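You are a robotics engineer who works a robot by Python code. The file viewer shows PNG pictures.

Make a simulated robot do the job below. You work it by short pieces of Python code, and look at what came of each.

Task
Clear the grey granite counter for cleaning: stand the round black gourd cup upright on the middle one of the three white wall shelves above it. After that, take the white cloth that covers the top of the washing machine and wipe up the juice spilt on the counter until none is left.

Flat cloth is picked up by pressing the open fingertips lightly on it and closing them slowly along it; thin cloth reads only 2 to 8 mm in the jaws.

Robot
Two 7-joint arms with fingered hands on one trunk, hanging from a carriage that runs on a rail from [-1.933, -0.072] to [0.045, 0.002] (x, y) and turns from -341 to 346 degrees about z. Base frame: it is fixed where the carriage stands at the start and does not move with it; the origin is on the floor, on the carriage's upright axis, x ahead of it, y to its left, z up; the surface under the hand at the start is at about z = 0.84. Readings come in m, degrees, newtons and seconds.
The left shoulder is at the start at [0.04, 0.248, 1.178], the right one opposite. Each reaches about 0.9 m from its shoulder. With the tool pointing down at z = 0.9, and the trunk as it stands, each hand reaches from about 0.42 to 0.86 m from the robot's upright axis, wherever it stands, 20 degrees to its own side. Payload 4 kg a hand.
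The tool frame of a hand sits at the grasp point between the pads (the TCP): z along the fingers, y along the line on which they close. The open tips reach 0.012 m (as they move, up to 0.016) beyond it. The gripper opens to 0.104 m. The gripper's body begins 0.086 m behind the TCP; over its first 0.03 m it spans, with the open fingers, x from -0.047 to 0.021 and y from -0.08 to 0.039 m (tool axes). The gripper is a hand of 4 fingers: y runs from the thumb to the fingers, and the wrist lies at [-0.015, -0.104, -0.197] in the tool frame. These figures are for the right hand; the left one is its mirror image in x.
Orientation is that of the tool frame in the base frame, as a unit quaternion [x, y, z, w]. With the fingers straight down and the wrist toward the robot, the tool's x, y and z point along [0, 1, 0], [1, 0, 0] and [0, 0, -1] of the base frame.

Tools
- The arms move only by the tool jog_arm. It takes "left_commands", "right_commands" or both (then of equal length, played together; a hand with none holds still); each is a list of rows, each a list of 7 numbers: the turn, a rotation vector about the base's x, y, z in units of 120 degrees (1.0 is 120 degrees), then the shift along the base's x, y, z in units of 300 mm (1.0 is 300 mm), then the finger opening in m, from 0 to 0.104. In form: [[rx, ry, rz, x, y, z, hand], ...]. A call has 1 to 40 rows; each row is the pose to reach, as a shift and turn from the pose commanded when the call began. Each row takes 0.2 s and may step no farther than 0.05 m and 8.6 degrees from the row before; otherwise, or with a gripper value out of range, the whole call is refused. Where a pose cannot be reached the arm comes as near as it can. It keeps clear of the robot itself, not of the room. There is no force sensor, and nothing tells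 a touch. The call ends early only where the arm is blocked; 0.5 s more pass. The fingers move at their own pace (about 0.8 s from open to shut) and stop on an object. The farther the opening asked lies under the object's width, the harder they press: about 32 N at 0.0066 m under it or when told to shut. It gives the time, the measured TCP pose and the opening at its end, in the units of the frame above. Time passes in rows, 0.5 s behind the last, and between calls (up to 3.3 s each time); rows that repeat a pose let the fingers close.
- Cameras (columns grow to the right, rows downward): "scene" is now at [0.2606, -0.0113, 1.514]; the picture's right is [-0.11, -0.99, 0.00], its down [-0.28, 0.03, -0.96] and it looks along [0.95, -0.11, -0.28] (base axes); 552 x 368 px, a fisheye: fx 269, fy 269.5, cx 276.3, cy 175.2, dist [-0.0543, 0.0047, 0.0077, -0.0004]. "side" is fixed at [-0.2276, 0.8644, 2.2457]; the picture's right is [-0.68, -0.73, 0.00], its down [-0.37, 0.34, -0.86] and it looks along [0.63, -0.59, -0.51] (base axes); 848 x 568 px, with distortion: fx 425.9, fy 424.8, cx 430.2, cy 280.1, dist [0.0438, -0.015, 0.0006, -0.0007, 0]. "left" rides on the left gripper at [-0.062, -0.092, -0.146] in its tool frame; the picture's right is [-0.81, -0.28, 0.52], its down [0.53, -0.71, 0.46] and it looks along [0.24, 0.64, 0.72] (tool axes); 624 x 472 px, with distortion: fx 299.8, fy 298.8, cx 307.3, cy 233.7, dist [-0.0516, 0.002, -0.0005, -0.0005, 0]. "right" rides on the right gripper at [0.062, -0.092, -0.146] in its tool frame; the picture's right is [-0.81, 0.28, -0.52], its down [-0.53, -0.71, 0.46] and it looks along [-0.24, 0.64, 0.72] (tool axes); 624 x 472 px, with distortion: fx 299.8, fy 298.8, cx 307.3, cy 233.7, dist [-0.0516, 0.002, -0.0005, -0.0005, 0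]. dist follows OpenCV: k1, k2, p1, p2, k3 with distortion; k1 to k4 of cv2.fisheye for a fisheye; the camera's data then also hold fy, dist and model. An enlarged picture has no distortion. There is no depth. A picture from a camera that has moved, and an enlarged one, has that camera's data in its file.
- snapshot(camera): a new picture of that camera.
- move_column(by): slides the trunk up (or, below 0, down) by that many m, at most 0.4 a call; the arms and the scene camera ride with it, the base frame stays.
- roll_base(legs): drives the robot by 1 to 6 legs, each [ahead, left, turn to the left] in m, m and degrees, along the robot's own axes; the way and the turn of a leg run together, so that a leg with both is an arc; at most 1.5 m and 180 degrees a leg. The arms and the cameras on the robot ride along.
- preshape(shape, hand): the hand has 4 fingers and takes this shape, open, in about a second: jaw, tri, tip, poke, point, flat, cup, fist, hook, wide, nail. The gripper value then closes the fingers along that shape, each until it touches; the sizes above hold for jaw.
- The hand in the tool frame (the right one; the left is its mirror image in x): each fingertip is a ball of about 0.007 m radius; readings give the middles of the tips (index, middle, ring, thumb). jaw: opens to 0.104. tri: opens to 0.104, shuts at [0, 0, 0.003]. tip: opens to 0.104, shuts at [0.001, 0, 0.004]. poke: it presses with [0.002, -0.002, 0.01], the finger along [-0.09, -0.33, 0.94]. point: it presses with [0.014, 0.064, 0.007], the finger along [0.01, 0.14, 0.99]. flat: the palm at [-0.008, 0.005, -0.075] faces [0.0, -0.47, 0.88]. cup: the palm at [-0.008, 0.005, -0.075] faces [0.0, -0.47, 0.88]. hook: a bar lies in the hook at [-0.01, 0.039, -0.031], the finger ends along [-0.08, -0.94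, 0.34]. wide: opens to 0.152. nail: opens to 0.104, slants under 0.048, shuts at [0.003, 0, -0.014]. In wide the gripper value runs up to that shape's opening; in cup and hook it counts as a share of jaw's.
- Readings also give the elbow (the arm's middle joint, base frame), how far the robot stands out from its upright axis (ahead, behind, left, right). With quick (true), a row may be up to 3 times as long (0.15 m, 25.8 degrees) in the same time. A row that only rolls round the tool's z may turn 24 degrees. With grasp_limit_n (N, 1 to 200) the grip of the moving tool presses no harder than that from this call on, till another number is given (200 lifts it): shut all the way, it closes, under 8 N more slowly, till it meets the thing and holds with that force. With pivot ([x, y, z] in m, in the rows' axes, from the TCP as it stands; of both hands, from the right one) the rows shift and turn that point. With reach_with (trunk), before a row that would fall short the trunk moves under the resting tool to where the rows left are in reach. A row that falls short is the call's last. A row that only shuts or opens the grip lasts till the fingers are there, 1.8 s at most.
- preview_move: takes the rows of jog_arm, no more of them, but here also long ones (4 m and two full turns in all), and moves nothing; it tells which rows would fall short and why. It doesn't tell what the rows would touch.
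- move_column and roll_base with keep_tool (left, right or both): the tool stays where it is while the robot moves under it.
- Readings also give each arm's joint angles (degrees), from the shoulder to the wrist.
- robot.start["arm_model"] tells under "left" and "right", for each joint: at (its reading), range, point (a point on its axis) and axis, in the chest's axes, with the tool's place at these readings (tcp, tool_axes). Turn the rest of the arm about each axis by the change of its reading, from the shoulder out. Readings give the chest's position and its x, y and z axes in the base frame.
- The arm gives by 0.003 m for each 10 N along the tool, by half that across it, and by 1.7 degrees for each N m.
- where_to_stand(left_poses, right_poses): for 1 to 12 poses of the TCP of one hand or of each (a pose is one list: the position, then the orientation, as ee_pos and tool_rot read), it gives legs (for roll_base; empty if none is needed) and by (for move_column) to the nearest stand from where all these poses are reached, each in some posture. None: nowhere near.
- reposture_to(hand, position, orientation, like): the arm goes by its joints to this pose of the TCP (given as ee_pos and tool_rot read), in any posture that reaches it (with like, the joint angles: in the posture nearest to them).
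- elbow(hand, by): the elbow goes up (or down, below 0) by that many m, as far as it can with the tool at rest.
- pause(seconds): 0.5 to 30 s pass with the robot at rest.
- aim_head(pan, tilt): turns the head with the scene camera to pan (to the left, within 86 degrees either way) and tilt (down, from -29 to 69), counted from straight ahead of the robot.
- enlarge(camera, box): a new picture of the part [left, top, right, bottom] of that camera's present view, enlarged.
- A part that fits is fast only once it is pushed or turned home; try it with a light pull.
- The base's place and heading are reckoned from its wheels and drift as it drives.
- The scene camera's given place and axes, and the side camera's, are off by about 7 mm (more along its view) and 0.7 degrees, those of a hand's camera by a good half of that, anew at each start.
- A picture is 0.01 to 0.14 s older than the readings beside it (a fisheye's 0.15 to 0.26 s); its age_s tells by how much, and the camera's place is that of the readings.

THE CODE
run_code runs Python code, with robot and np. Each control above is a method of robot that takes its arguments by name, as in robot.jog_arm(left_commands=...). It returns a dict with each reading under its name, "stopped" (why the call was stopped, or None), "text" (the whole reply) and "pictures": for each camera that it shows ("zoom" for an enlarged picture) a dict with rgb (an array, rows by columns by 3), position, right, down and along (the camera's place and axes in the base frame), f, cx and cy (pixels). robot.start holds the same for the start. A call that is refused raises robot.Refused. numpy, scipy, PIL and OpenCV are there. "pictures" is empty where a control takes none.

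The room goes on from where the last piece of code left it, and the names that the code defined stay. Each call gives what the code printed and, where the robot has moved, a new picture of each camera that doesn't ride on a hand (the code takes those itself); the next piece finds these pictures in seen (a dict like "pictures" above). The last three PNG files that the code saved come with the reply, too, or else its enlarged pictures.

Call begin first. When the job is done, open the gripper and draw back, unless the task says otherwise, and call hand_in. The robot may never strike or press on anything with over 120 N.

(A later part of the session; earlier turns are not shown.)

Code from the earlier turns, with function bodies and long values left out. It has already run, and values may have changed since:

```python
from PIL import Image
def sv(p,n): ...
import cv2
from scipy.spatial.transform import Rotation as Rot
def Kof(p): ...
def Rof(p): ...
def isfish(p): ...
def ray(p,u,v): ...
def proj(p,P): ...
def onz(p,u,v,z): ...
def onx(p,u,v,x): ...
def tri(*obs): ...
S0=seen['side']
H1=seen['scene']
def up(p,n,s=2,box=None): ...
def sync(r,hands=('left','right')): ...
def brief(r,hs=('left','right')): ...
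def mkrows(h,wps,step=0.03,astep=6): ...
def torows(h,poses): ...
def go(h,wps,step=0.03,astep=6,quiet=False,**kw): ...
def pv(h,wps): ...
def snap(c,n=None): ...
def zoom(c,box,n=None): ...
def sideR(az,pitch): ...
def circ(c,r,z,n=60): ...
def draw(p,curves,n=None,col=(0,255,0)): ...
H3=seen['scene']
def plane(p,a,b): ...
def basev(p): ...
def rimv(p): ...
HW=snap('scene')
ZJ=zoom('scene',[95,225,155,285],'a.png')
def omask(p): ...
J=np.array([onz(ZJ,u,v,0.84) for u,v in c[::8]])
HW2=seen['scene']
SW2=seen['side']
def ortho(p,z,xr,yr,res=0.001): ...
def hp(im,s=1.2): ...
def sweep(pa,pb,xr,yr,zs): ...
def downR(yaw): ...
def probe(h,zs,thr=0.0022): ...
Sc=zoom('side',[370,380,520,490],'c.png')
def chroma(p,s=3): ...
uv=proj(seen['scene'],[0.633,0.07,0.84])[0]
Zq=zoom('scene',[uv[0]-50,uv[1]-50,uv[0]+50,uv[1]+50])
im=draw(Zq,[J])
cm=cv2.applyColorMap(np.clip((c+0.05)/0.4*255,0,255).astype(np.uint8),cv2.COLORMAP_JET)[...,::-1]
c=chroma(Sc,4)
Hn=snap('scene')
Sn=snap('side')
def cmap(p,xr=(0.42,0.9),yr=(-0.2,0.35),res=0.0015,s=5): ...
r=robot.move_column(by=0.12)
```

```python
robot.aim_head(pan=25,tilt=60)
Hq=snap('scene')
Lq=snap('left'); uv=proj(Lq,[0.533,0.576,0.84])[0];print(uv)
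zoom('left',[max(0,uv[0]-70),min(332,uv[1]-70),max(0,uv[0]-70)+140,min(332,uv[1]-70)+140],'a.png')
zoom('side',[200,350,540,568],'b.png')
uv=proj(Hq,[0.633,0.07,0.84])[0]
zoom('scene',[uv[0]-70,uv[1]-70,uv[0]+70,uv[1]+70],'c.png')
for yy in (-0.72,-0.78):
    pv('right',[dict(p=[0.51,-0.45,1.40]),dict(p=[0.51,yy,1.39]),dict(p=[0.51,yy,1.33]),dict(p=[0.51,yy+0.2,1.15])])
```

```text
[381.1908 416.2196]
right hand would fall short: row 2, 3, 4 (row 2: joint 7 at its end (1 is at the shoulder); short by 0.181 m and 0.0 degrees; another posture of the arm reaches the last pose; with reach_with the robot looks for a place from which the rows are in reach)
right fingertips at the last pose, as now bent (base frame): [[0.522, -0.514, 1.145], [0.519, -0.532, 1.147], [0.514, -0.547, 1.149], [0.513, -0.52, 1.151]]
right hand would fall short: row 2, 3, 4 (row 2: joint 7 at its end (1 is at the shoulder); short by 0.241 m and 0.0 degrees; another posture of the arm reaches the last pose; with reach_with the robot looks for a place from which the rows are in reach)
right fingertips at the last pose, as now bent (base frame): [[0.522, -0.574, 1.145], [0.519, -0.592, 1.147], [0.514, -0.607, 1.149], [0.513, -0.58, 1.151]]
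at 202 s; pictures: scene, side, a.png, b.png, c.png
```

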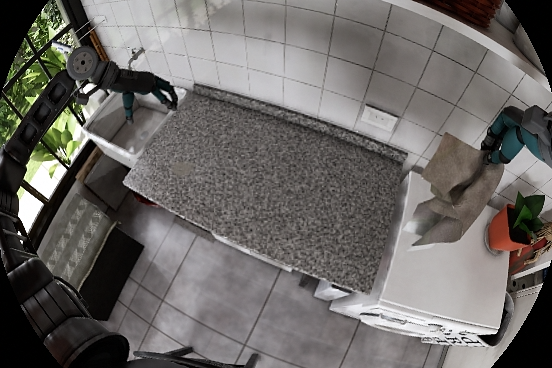

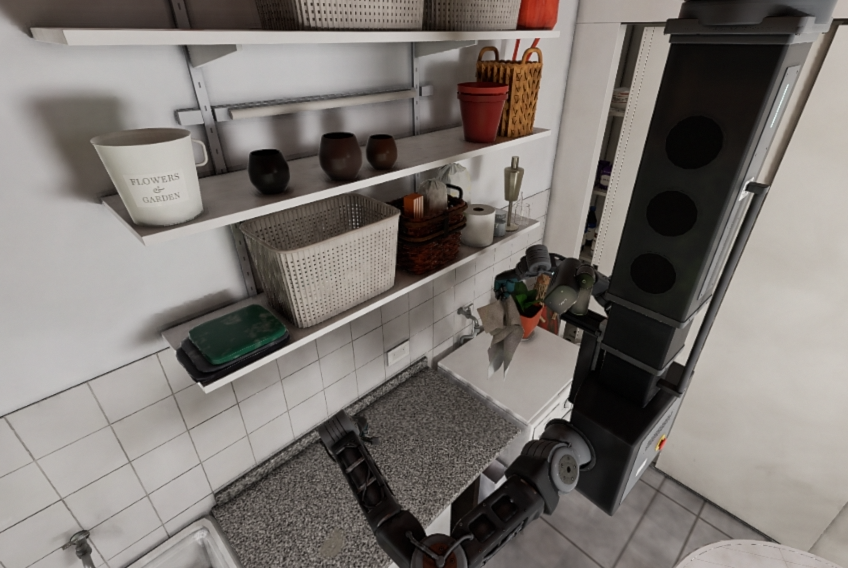

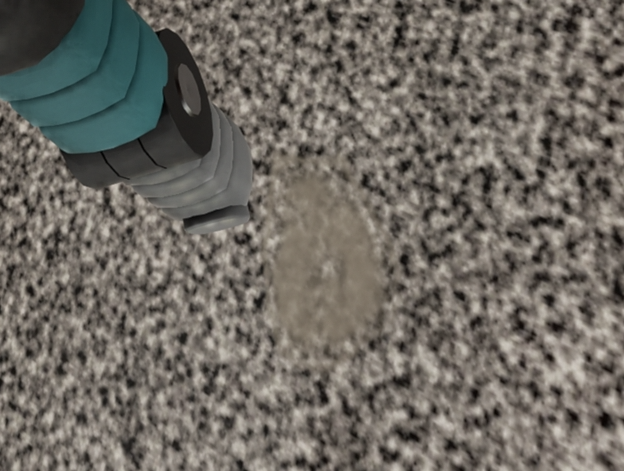

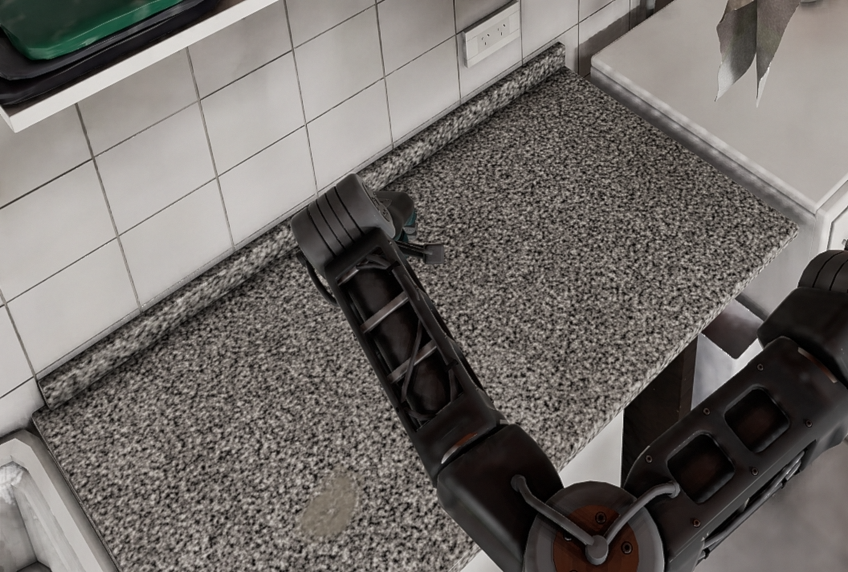

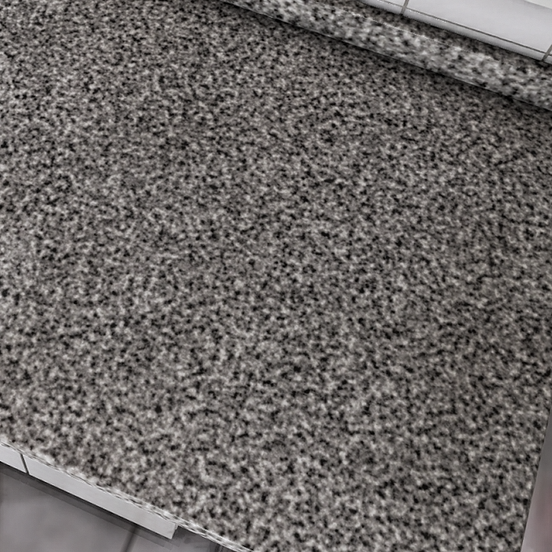

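```python
robot.aim_head(pan=-50,tilt=55)
Ht=snap('scene');up(Ht,'a.png',2)
for yw,yy in ((-25,-0.72),(-40,-0.72),(-40,-0.78),(-55,-0.78)):
    print(yw,yy)
    pv('right',[dict(p=[0.51,-0.45,1.41],R=downR(yw/2)),dict(p=[0.50,yy,1.40],R=downR(yw)),dict(p=[0.50,yy,1.34]),dict(p=[0.51,yy+0.2,1.15],R=downR(yw/2)),dict(p=[0.52,-0.40,0.98],R=downR(0))])
```

```text
-25 -0.72
every row is in reach
right fingertips at the last pose, as now bent (base frame): [[0.532, -0.394, 0.975], [0.529, -0.412, 0.977], [0.524, -0.427, 0.979], [0.523, -0.4, 0.981]]
-40 -0.72
every row is in reach
right fingertips at the last pose, as now bent (base frame): [[0.532, -0.394, 0.975], [0.529, -0.412, 0.977], [0.524, -0.427, 0.979], [0.523, -0.4, 0.981]]
-40 -0.78
every row is in reach
right fingertips at the last pose, as now bent (base frame): [[0.532, -0.394, 0.975], [0.529, -0.412, 0.977], [0.524, -0.427, 0.979], [0.523, -0.4, 0.981]]
-55 -0.78
every row is in reach
right fingertips at the last pose, as now bent (base frame): [[0.532, -0.394, 0.975], [0.529, -0.412, 0.977], [0.524, -0.427, 0.979], [0.523, -0.4, 0.981]]
at 208 s; pictures: scene, side, a.png
```

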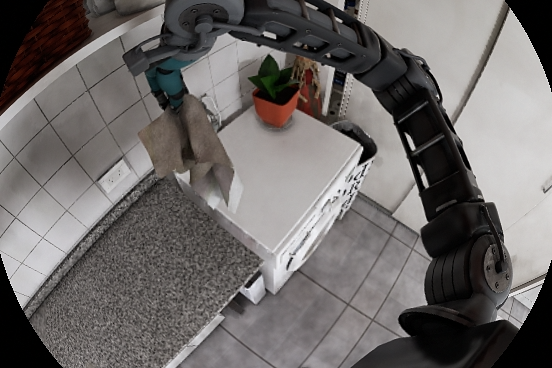

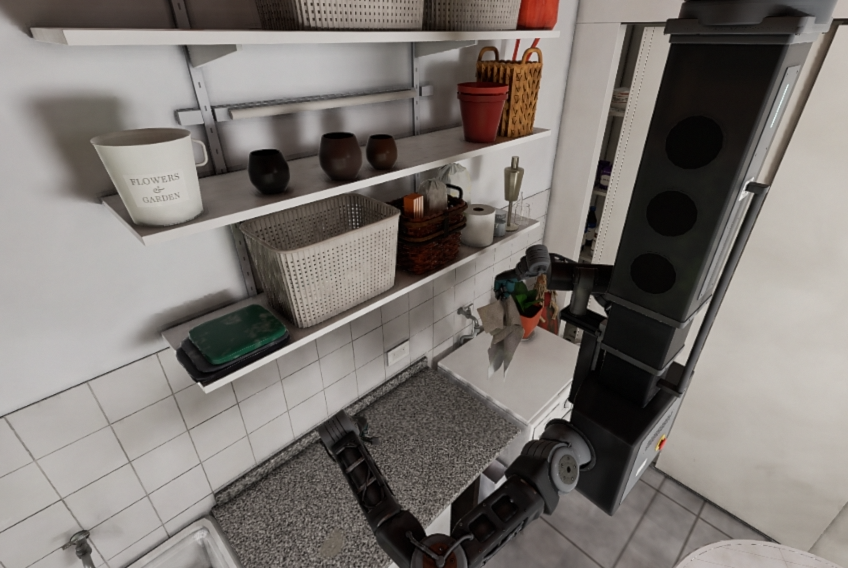

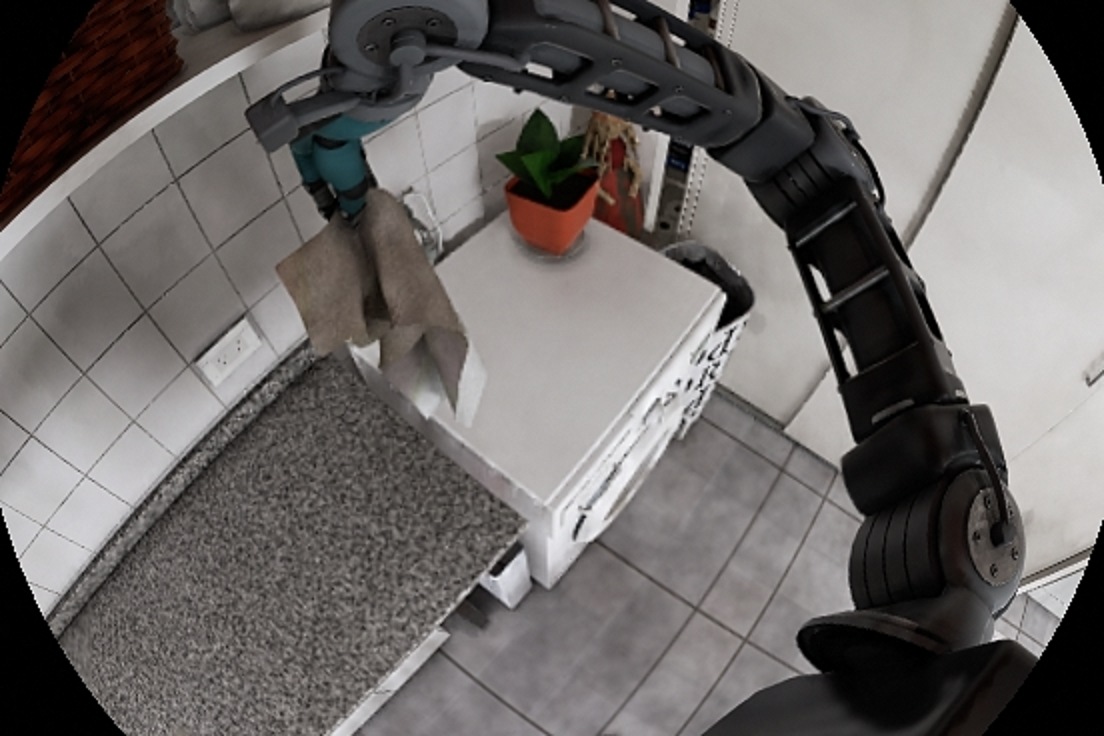

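```python
r=go('right',[dict(p=[0.51,-0.45,1.42],R=downR(-15)),dict(p=[0.50,-0.78,1.41],R=downR(-35))],step=0.02)
robot.pause(seconds=1.0)
Ha=zoom('scene',[230,20,430,220],'a.png');Ra=snap('right','b.png');Sa=zoom('side',[480,220,640,400],'c.png')
```

```text
t 218.1 stopped None chest [0.0001, -0.0003, 1.4139] base [-0.0005, 0.0013, 0.0]
  right [ 0.4999 -0.7811  1.4106] [0.887 0.461 0.002 0.002] open 0.0018 q [131.9, 75.4, -110.3, 51.0, -100.2, 75.0, -172.5] elbow [0.1289, -0.558, 1.4765]
  err [-0.0001 -0.0011  0.0006] 0.33
at 222 s; pictures: scene, side, a.png, b.png, c.png
```

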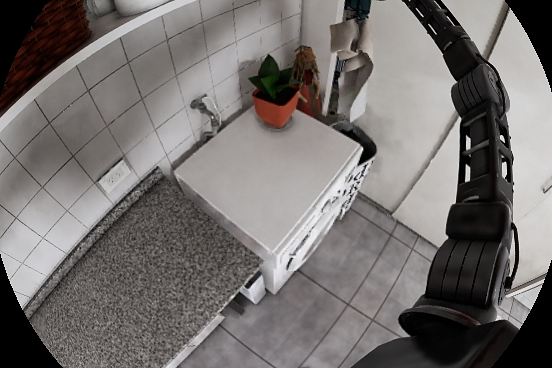

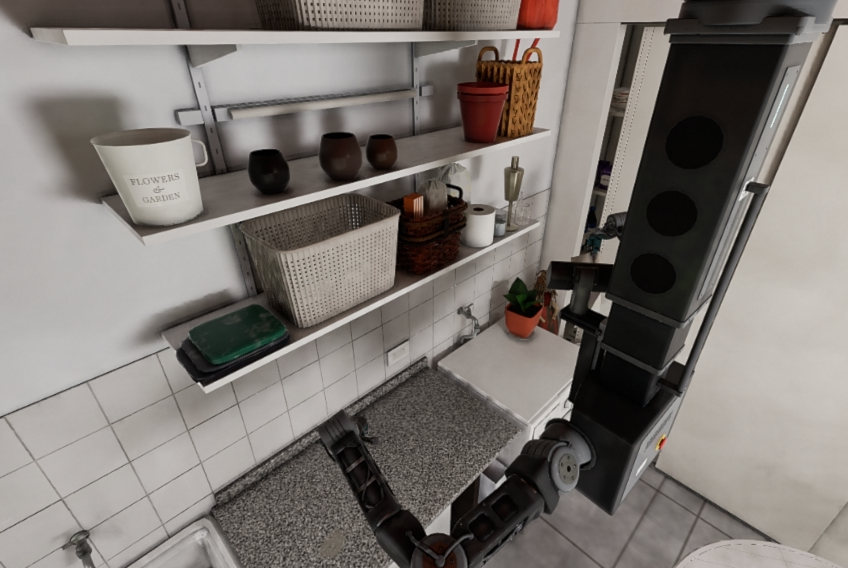

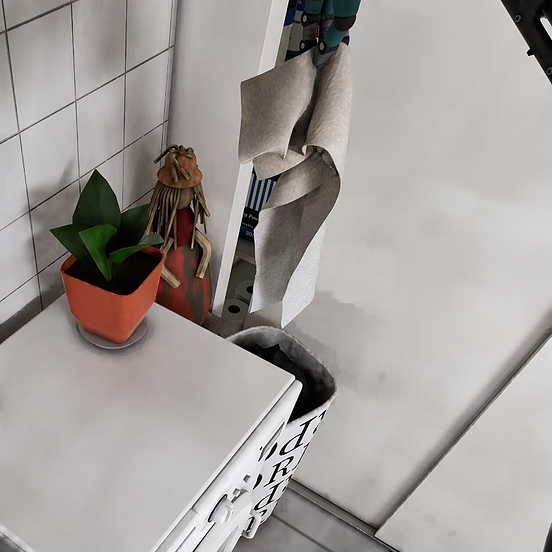

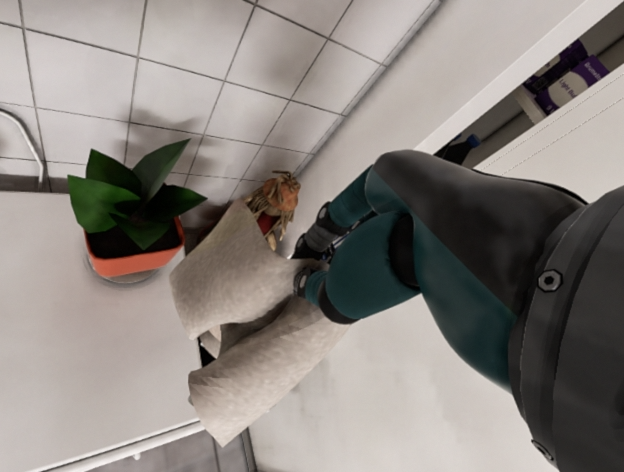

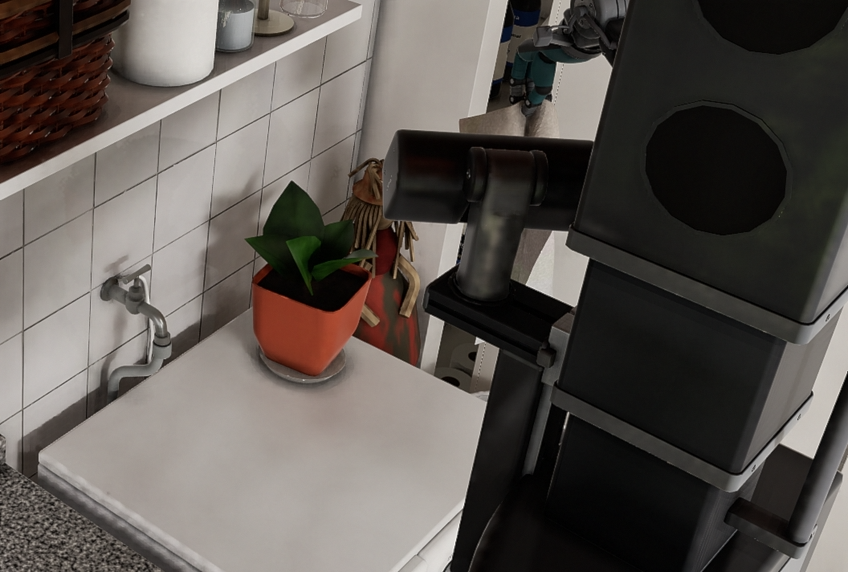

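```python
St=dict(Sa); Sfull=seen['side']
t1=tri((Ht,214,209),(Sfull,487,378));t2=tri((Ht,234,213),(Sfull,504,378));print(t1,t2)
for t in (t1,t2):
    rel=t[0]-np.array([0.52,-0.1907,1.4285]);P=np.array([0.5,-0.781,1.4106])+Rot.from_euler('z',-35,degrees=True).apply(rel);print(rel,P,proj(Ha,P))
print('washer far corner',onz(Ha,295,377,0.864),onz(Ha,155,303,0.864))
print(onz(Ha,252,312,0.98),onz(Ha,283,328,0.98),onz(Ha,312,300,0.98))
```

```text
(array([ 0.5925, -0.2227,  0.9775]), [0.0003, 0.0003]) (array([ 0.5217, -0.2441,  1.0121]), [0.0015, 0.0015])
[ 0.0725 -0.032  -0.451 ] [ 0.5411 -0.8488  0.9596] [[245.0528 310.063 ]]
[ 0.0017 -0.0534 -0.4164] [ 0.4708 -0.8257  0.9942] [[275.4278 319.1672]]
washer far corner [ 0.4066 -0.8514  0.864 ] [ 0.7472 -0.846   0.864 ]
[ 0.5192 -0.8304  0.98  ] [ 0.4539 -0.8301  0.98  ] [ 0.4502 -0.931   0.98  ]
at 222 s; pictures: none, as the robot has not moved
```

```python
r=go('right',[dict(p=[0.515,-0.71,1.37],R=downR(-25)),dict(p=[0.52,-0.70,1.29],R=downR(-22)),dict(p=[0.52,-0.655,1.22],R=downR(-15))],step=0.012)
zoom('scene',[220,40,420,240],'a.png')
r=go('right',[dict(p=[0.52,-0.55,1.10],R=downR(-5))],step=0.012)
zoom('scene',[210,60,410,260],'b.png');snap('right','c.png')
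```

```text
t 228.6 stopped None chest [0.0001, -0.0003, 1.4139] base [-0.0005, 0.0013, 0.0]
  right [ 0.5179 -0.6556  1.221 ] [0.793 0.609 0.002 0.003] open 0.0018 q [114.7, 90.6, -113.8, 84.2, -96.7, 54.1, -169.5] elbow [0.0663, -0.5721, 1.4146]
  err [-0.0021 -0.0006  0.001 ] 0.42
t 232.9 stopped None chest [0.0001, -0.0003, 1.4139] base [-0.0005, 0.0013, 0.0]
  right [ 0.5197 -0.5509  1.1001] [0.739 0.674 0.    0.003] open 0.0018 q [101.9, 88.3, -119.9, 96.3, -105.5, 36.5, -158.3] elbow [0.0793, -0.5729, 1.4058]
  err [-0.0003 -0.0009  0.0001] 0.44
at 235 s; pictures: scene, side, a.png, b.png, c.png
```

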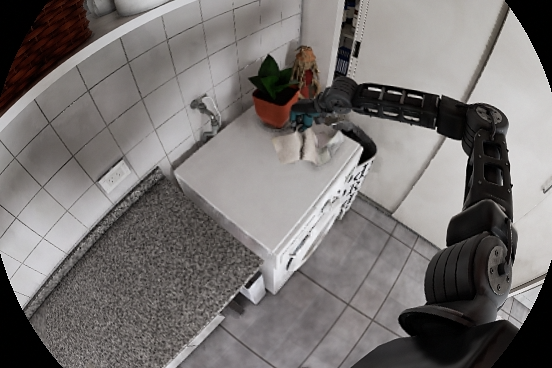

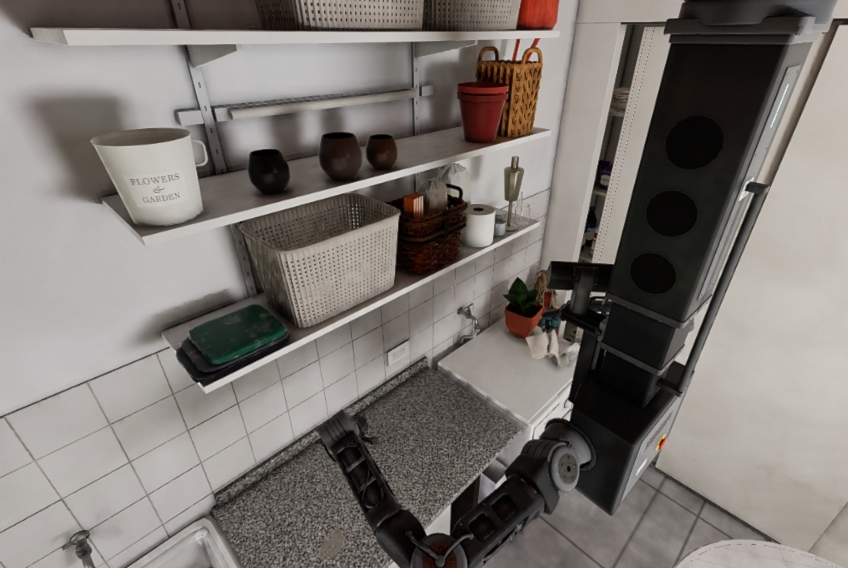

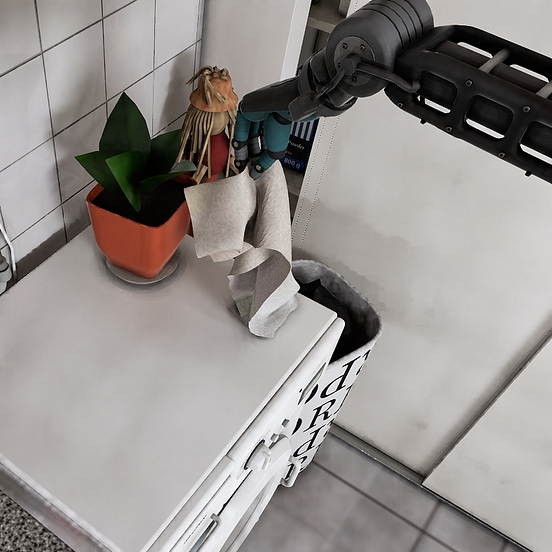

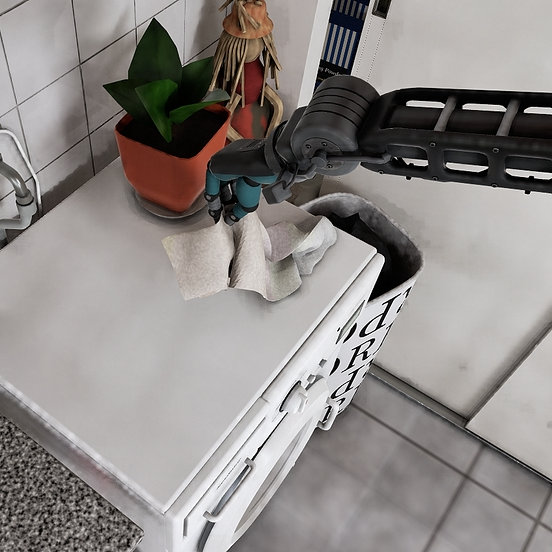

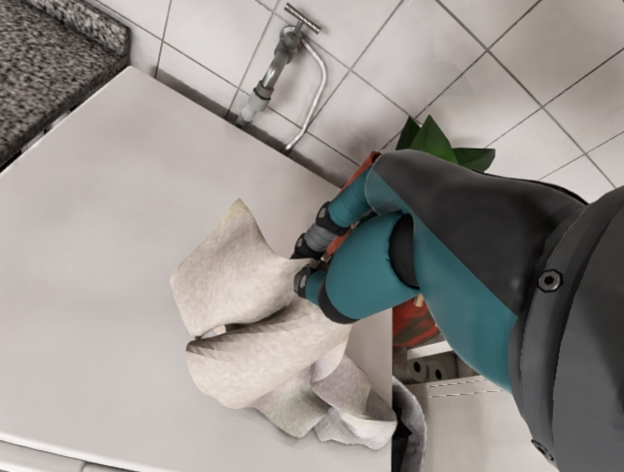

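```python
r=go('right',[dict(p=[0.52,-0.45,1.0],R=downR(0)),dict(p=[0.52,-0.385,0.93]),dict(p=[0.52,-0.375,0.893],step=0.008)],step=0.012)
zoom('scene',[190,70,390,270],'a.png');snap('right','b.png');zoom('side',[440,290,620,450],'c.png')
```

```text
t 242.0 stopped None chest [-0.0006, -0.0007, 1.4154] base [-0.0005, 0.0013, 0.0]
  right [ 0.5195 -0.3762  0.8939] [ 0.708  0.706 -0.001  0.002] open 0.0019 q [68.0, 62.1, -114.6, 91.7, -160.5, 27.2, -96.1] elbow [0.1989, -0.5224, 1.3388]
  err [-0.0005 -0.0012  0.0009] 0.3
at 244 s; pictures: scene, side, a.png, b.png, c.png
```

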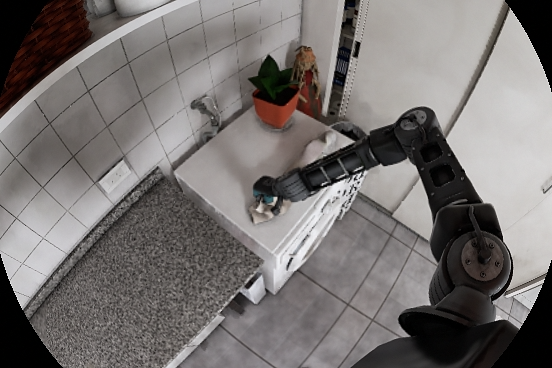

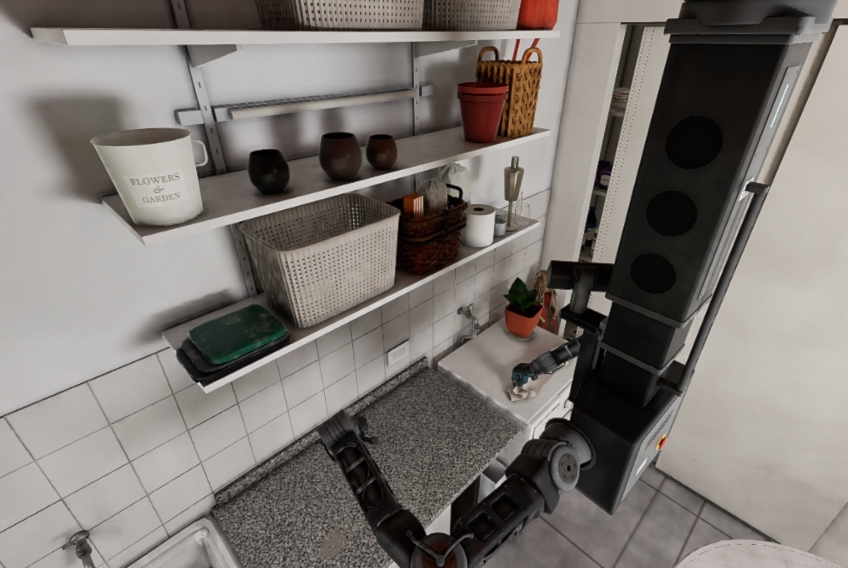

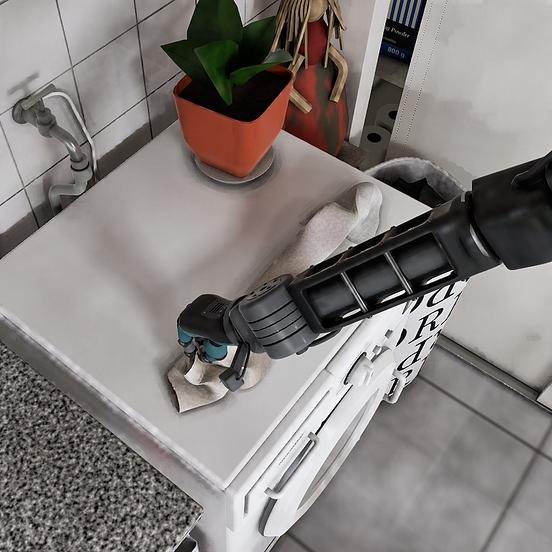

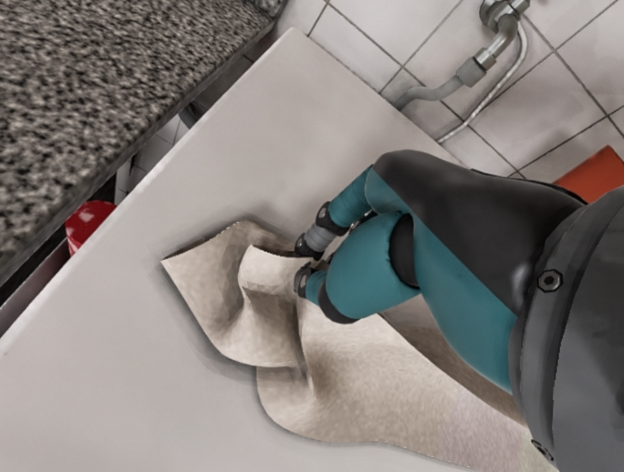

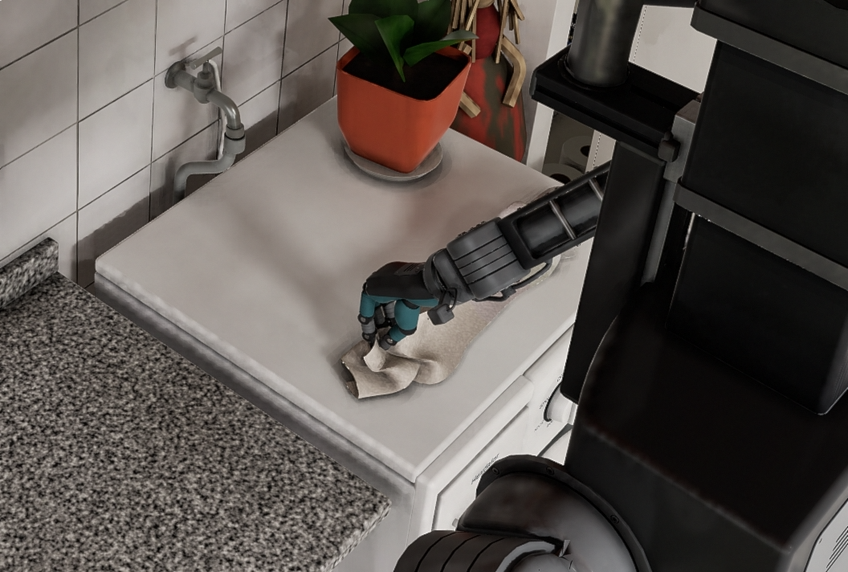

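```python
r=go('right',[dict(p=[0.53,-0.35,0.891],step=0.008),dict(g=0.09,n=10,ramp=True),dict(n=2),dict(p=[0.53,-0.35,0.96],step=0.01)])
print(r['right_fingertips'])
snap('right','a.png')
r=go('right',[dict(p=[0.48,-0.33,1.22],g=0.104)],step=0.025)
zoom('scene',[190,70,390,270],'b.png');snap('right','c.png')
```

```text
t 253.6 stopped None chest [0.0014, -0.0001, 1.4138] base [-0.0005, 0.0013, 0.0]
  right [ 0.5292 -0.3497  0.9597] [ 0.708  0.706 -0.001  0.002] open 0.0902 q [78.3, 65.0, -117.0, 101.2, -150.4, 34.3, -103.5] elbow [0.197, -0.5282, 1.369]
  err [-0.0008  0.0003 -0.0003] 0.3
[[0.0058, 0.052, 0.0037], [-0.0115, 0.0523, 0.0043], [-0.0283, 0.0518, 0.001], [0.0009, -0.0534, 0.0033]]
t 257.3 stopped None chest [0.0014, -0.0002, 1.4138] base [-0.0005, 0.0013, 0.0]
  right [ 0.4779 -0.3301  1.2204] [ 0.708  0.706 -0.001  0.002] open 0.1039 q [100.7, 84.5, -100.4, 129.0, -117.2, 64.2, -128.8] elbow [0.0978, -0.5669, 1.4213]
  err [-0.0021 -0.0001  0.0004] 0.3
at 259 s; pictures: scene, side, a.png, b.png, c.png
```

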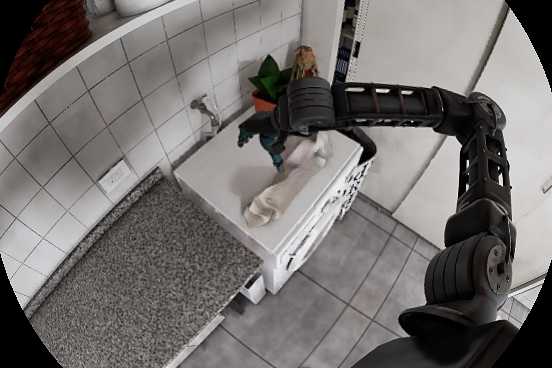

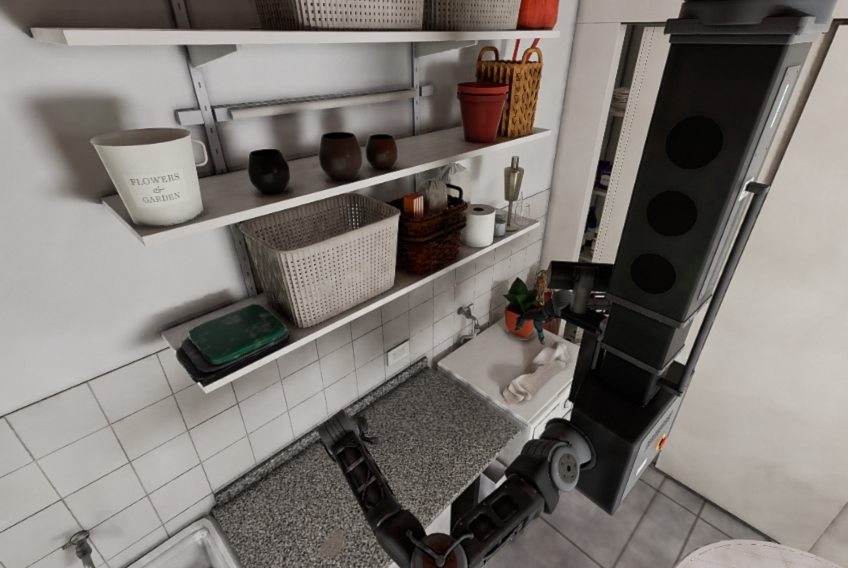

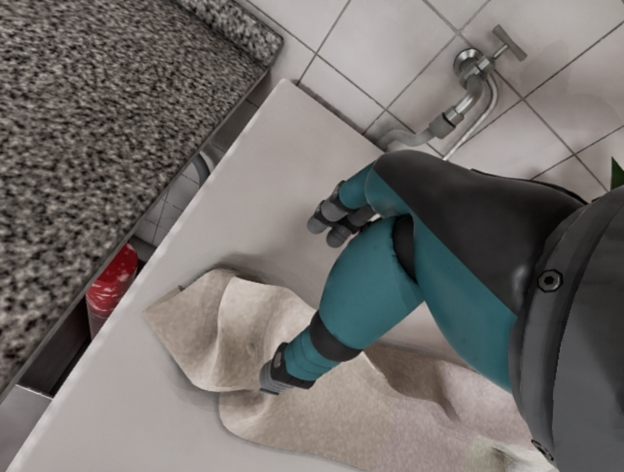

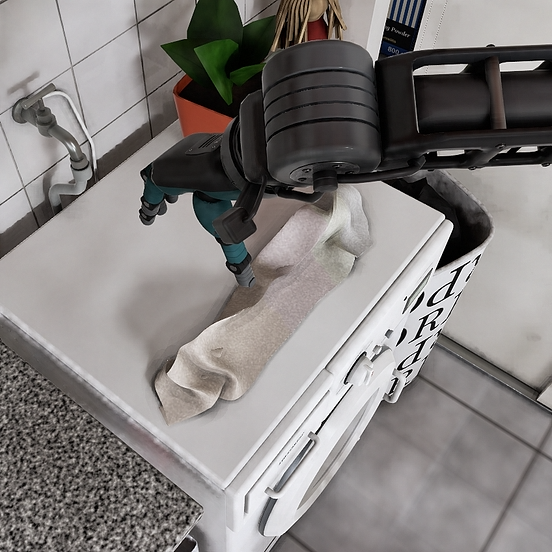

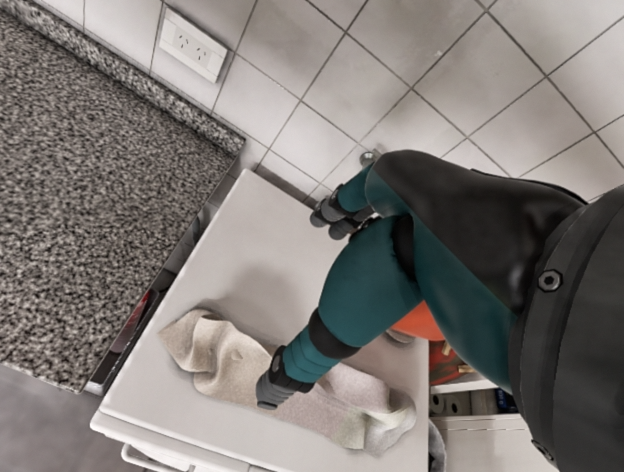

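```python
robot.aim_head(pan=15,tilt=58)
r=robot.pause(seconds=2);brief(r)
Hf=snap('scene');Sf=snap('side')
uv=proj(Hf,[0.633,0.05,0.84])[0]
Zf=zoom('scene',[uv[0]-60,uv[1]-60,uv[0]+60,uv[1]+60])
c=chroma(Zf,3);print('chroma',np.percentile(c,[1,50,99,100]),'orange px',omask(Zf).sum())
cm=cv2.applyColorMap(np.clip((c+0.05)/0.4*255,0,255).astype(np.uint8),cv2.COLORMAP_JET)[...,::-1]
Image.fromarray(np.hstack([draw(Zf,[J]),cm])).save('a.png')
Image.fromarray(((Sf['rgb'].astype(int)+robot.start['pictures']['side']['rgb'])//2).astype(np.uint8)).save('b.png')
zoom('side',[80,110,410,260],'c.png')
```

```text
t 264.9 stopped None chest [0.0014, -0.0002, 1.4138] base [-0.0005, 0.0013, 0.0]
  left [0.4688 0.4699 1.2573] [ 0.923  0.384 -0.002  0.001] open 0.0978 q [-36.6, 86.2, 45.2, 100.7, 111.3, -69.4, -39.1] elbow [0.0582, 0.5757, 1.4014]
  right [ 0.4783 -0.3304  1.2207] [ 0.708  0.706 -0.001  0.002] open 0.1039 q [100.7, 84.5, -100.4, 128.9, -117.0, 64.3, -128.9] elbow [0.0978, -0.5669, 1.4213]
chroma [0.0463 0.071  0.1035 0.1299] orange px 0
at 268 s; pictures: scene, side, a.png, b.png, c.png
```

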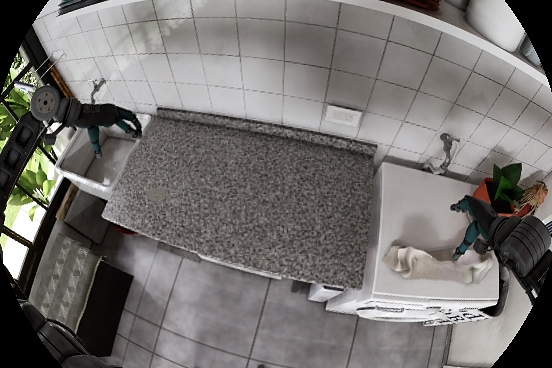

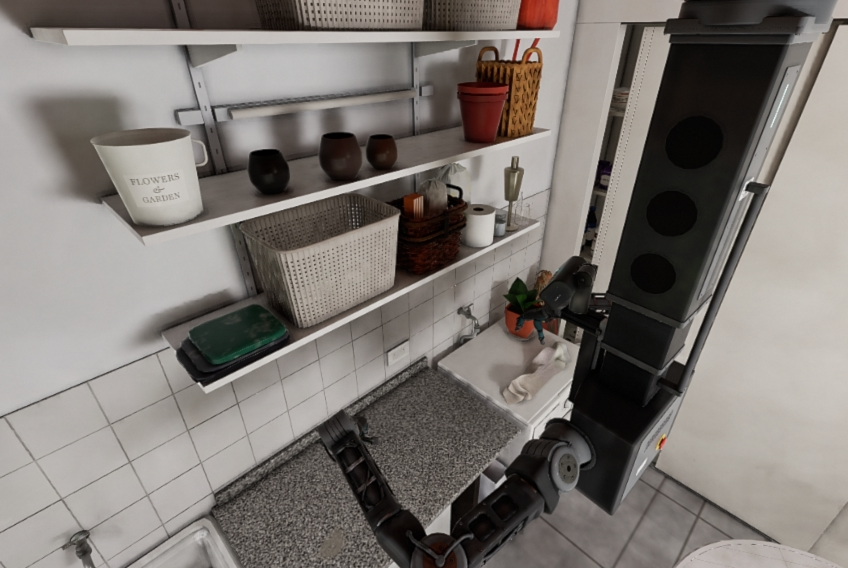

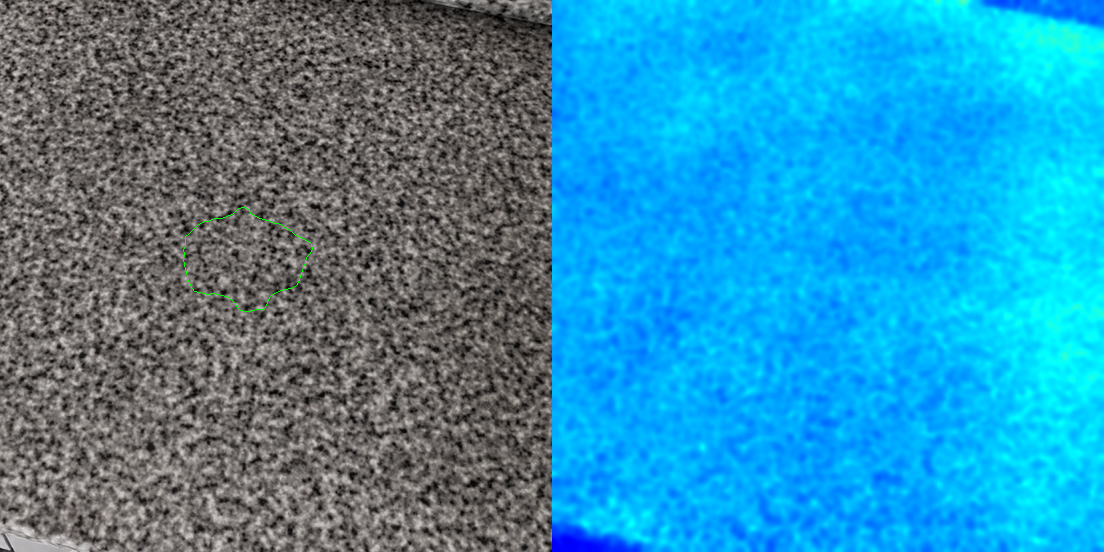

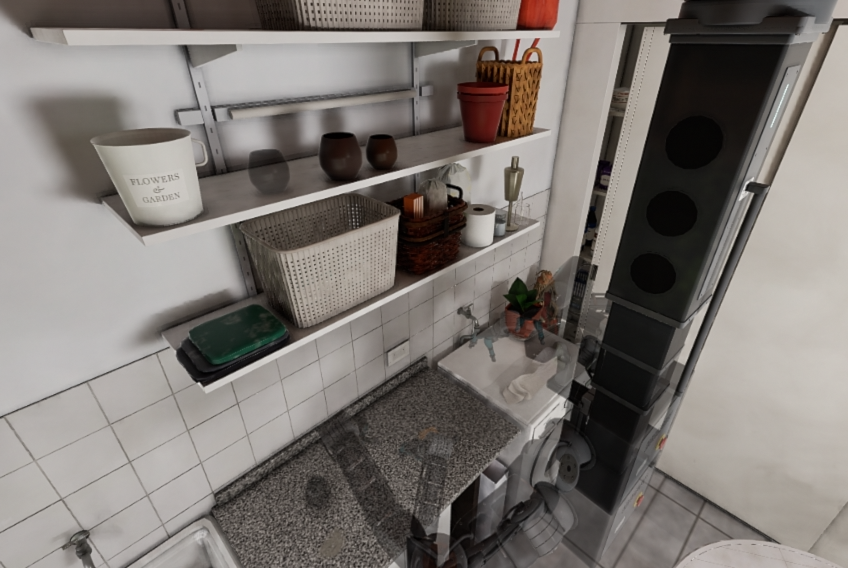

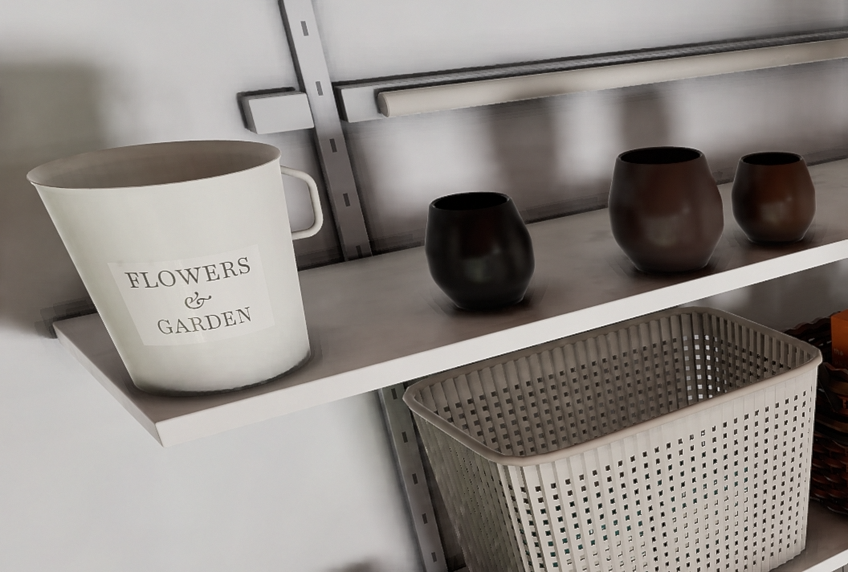

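Request:
hand_in()

```text
Handed in.
```

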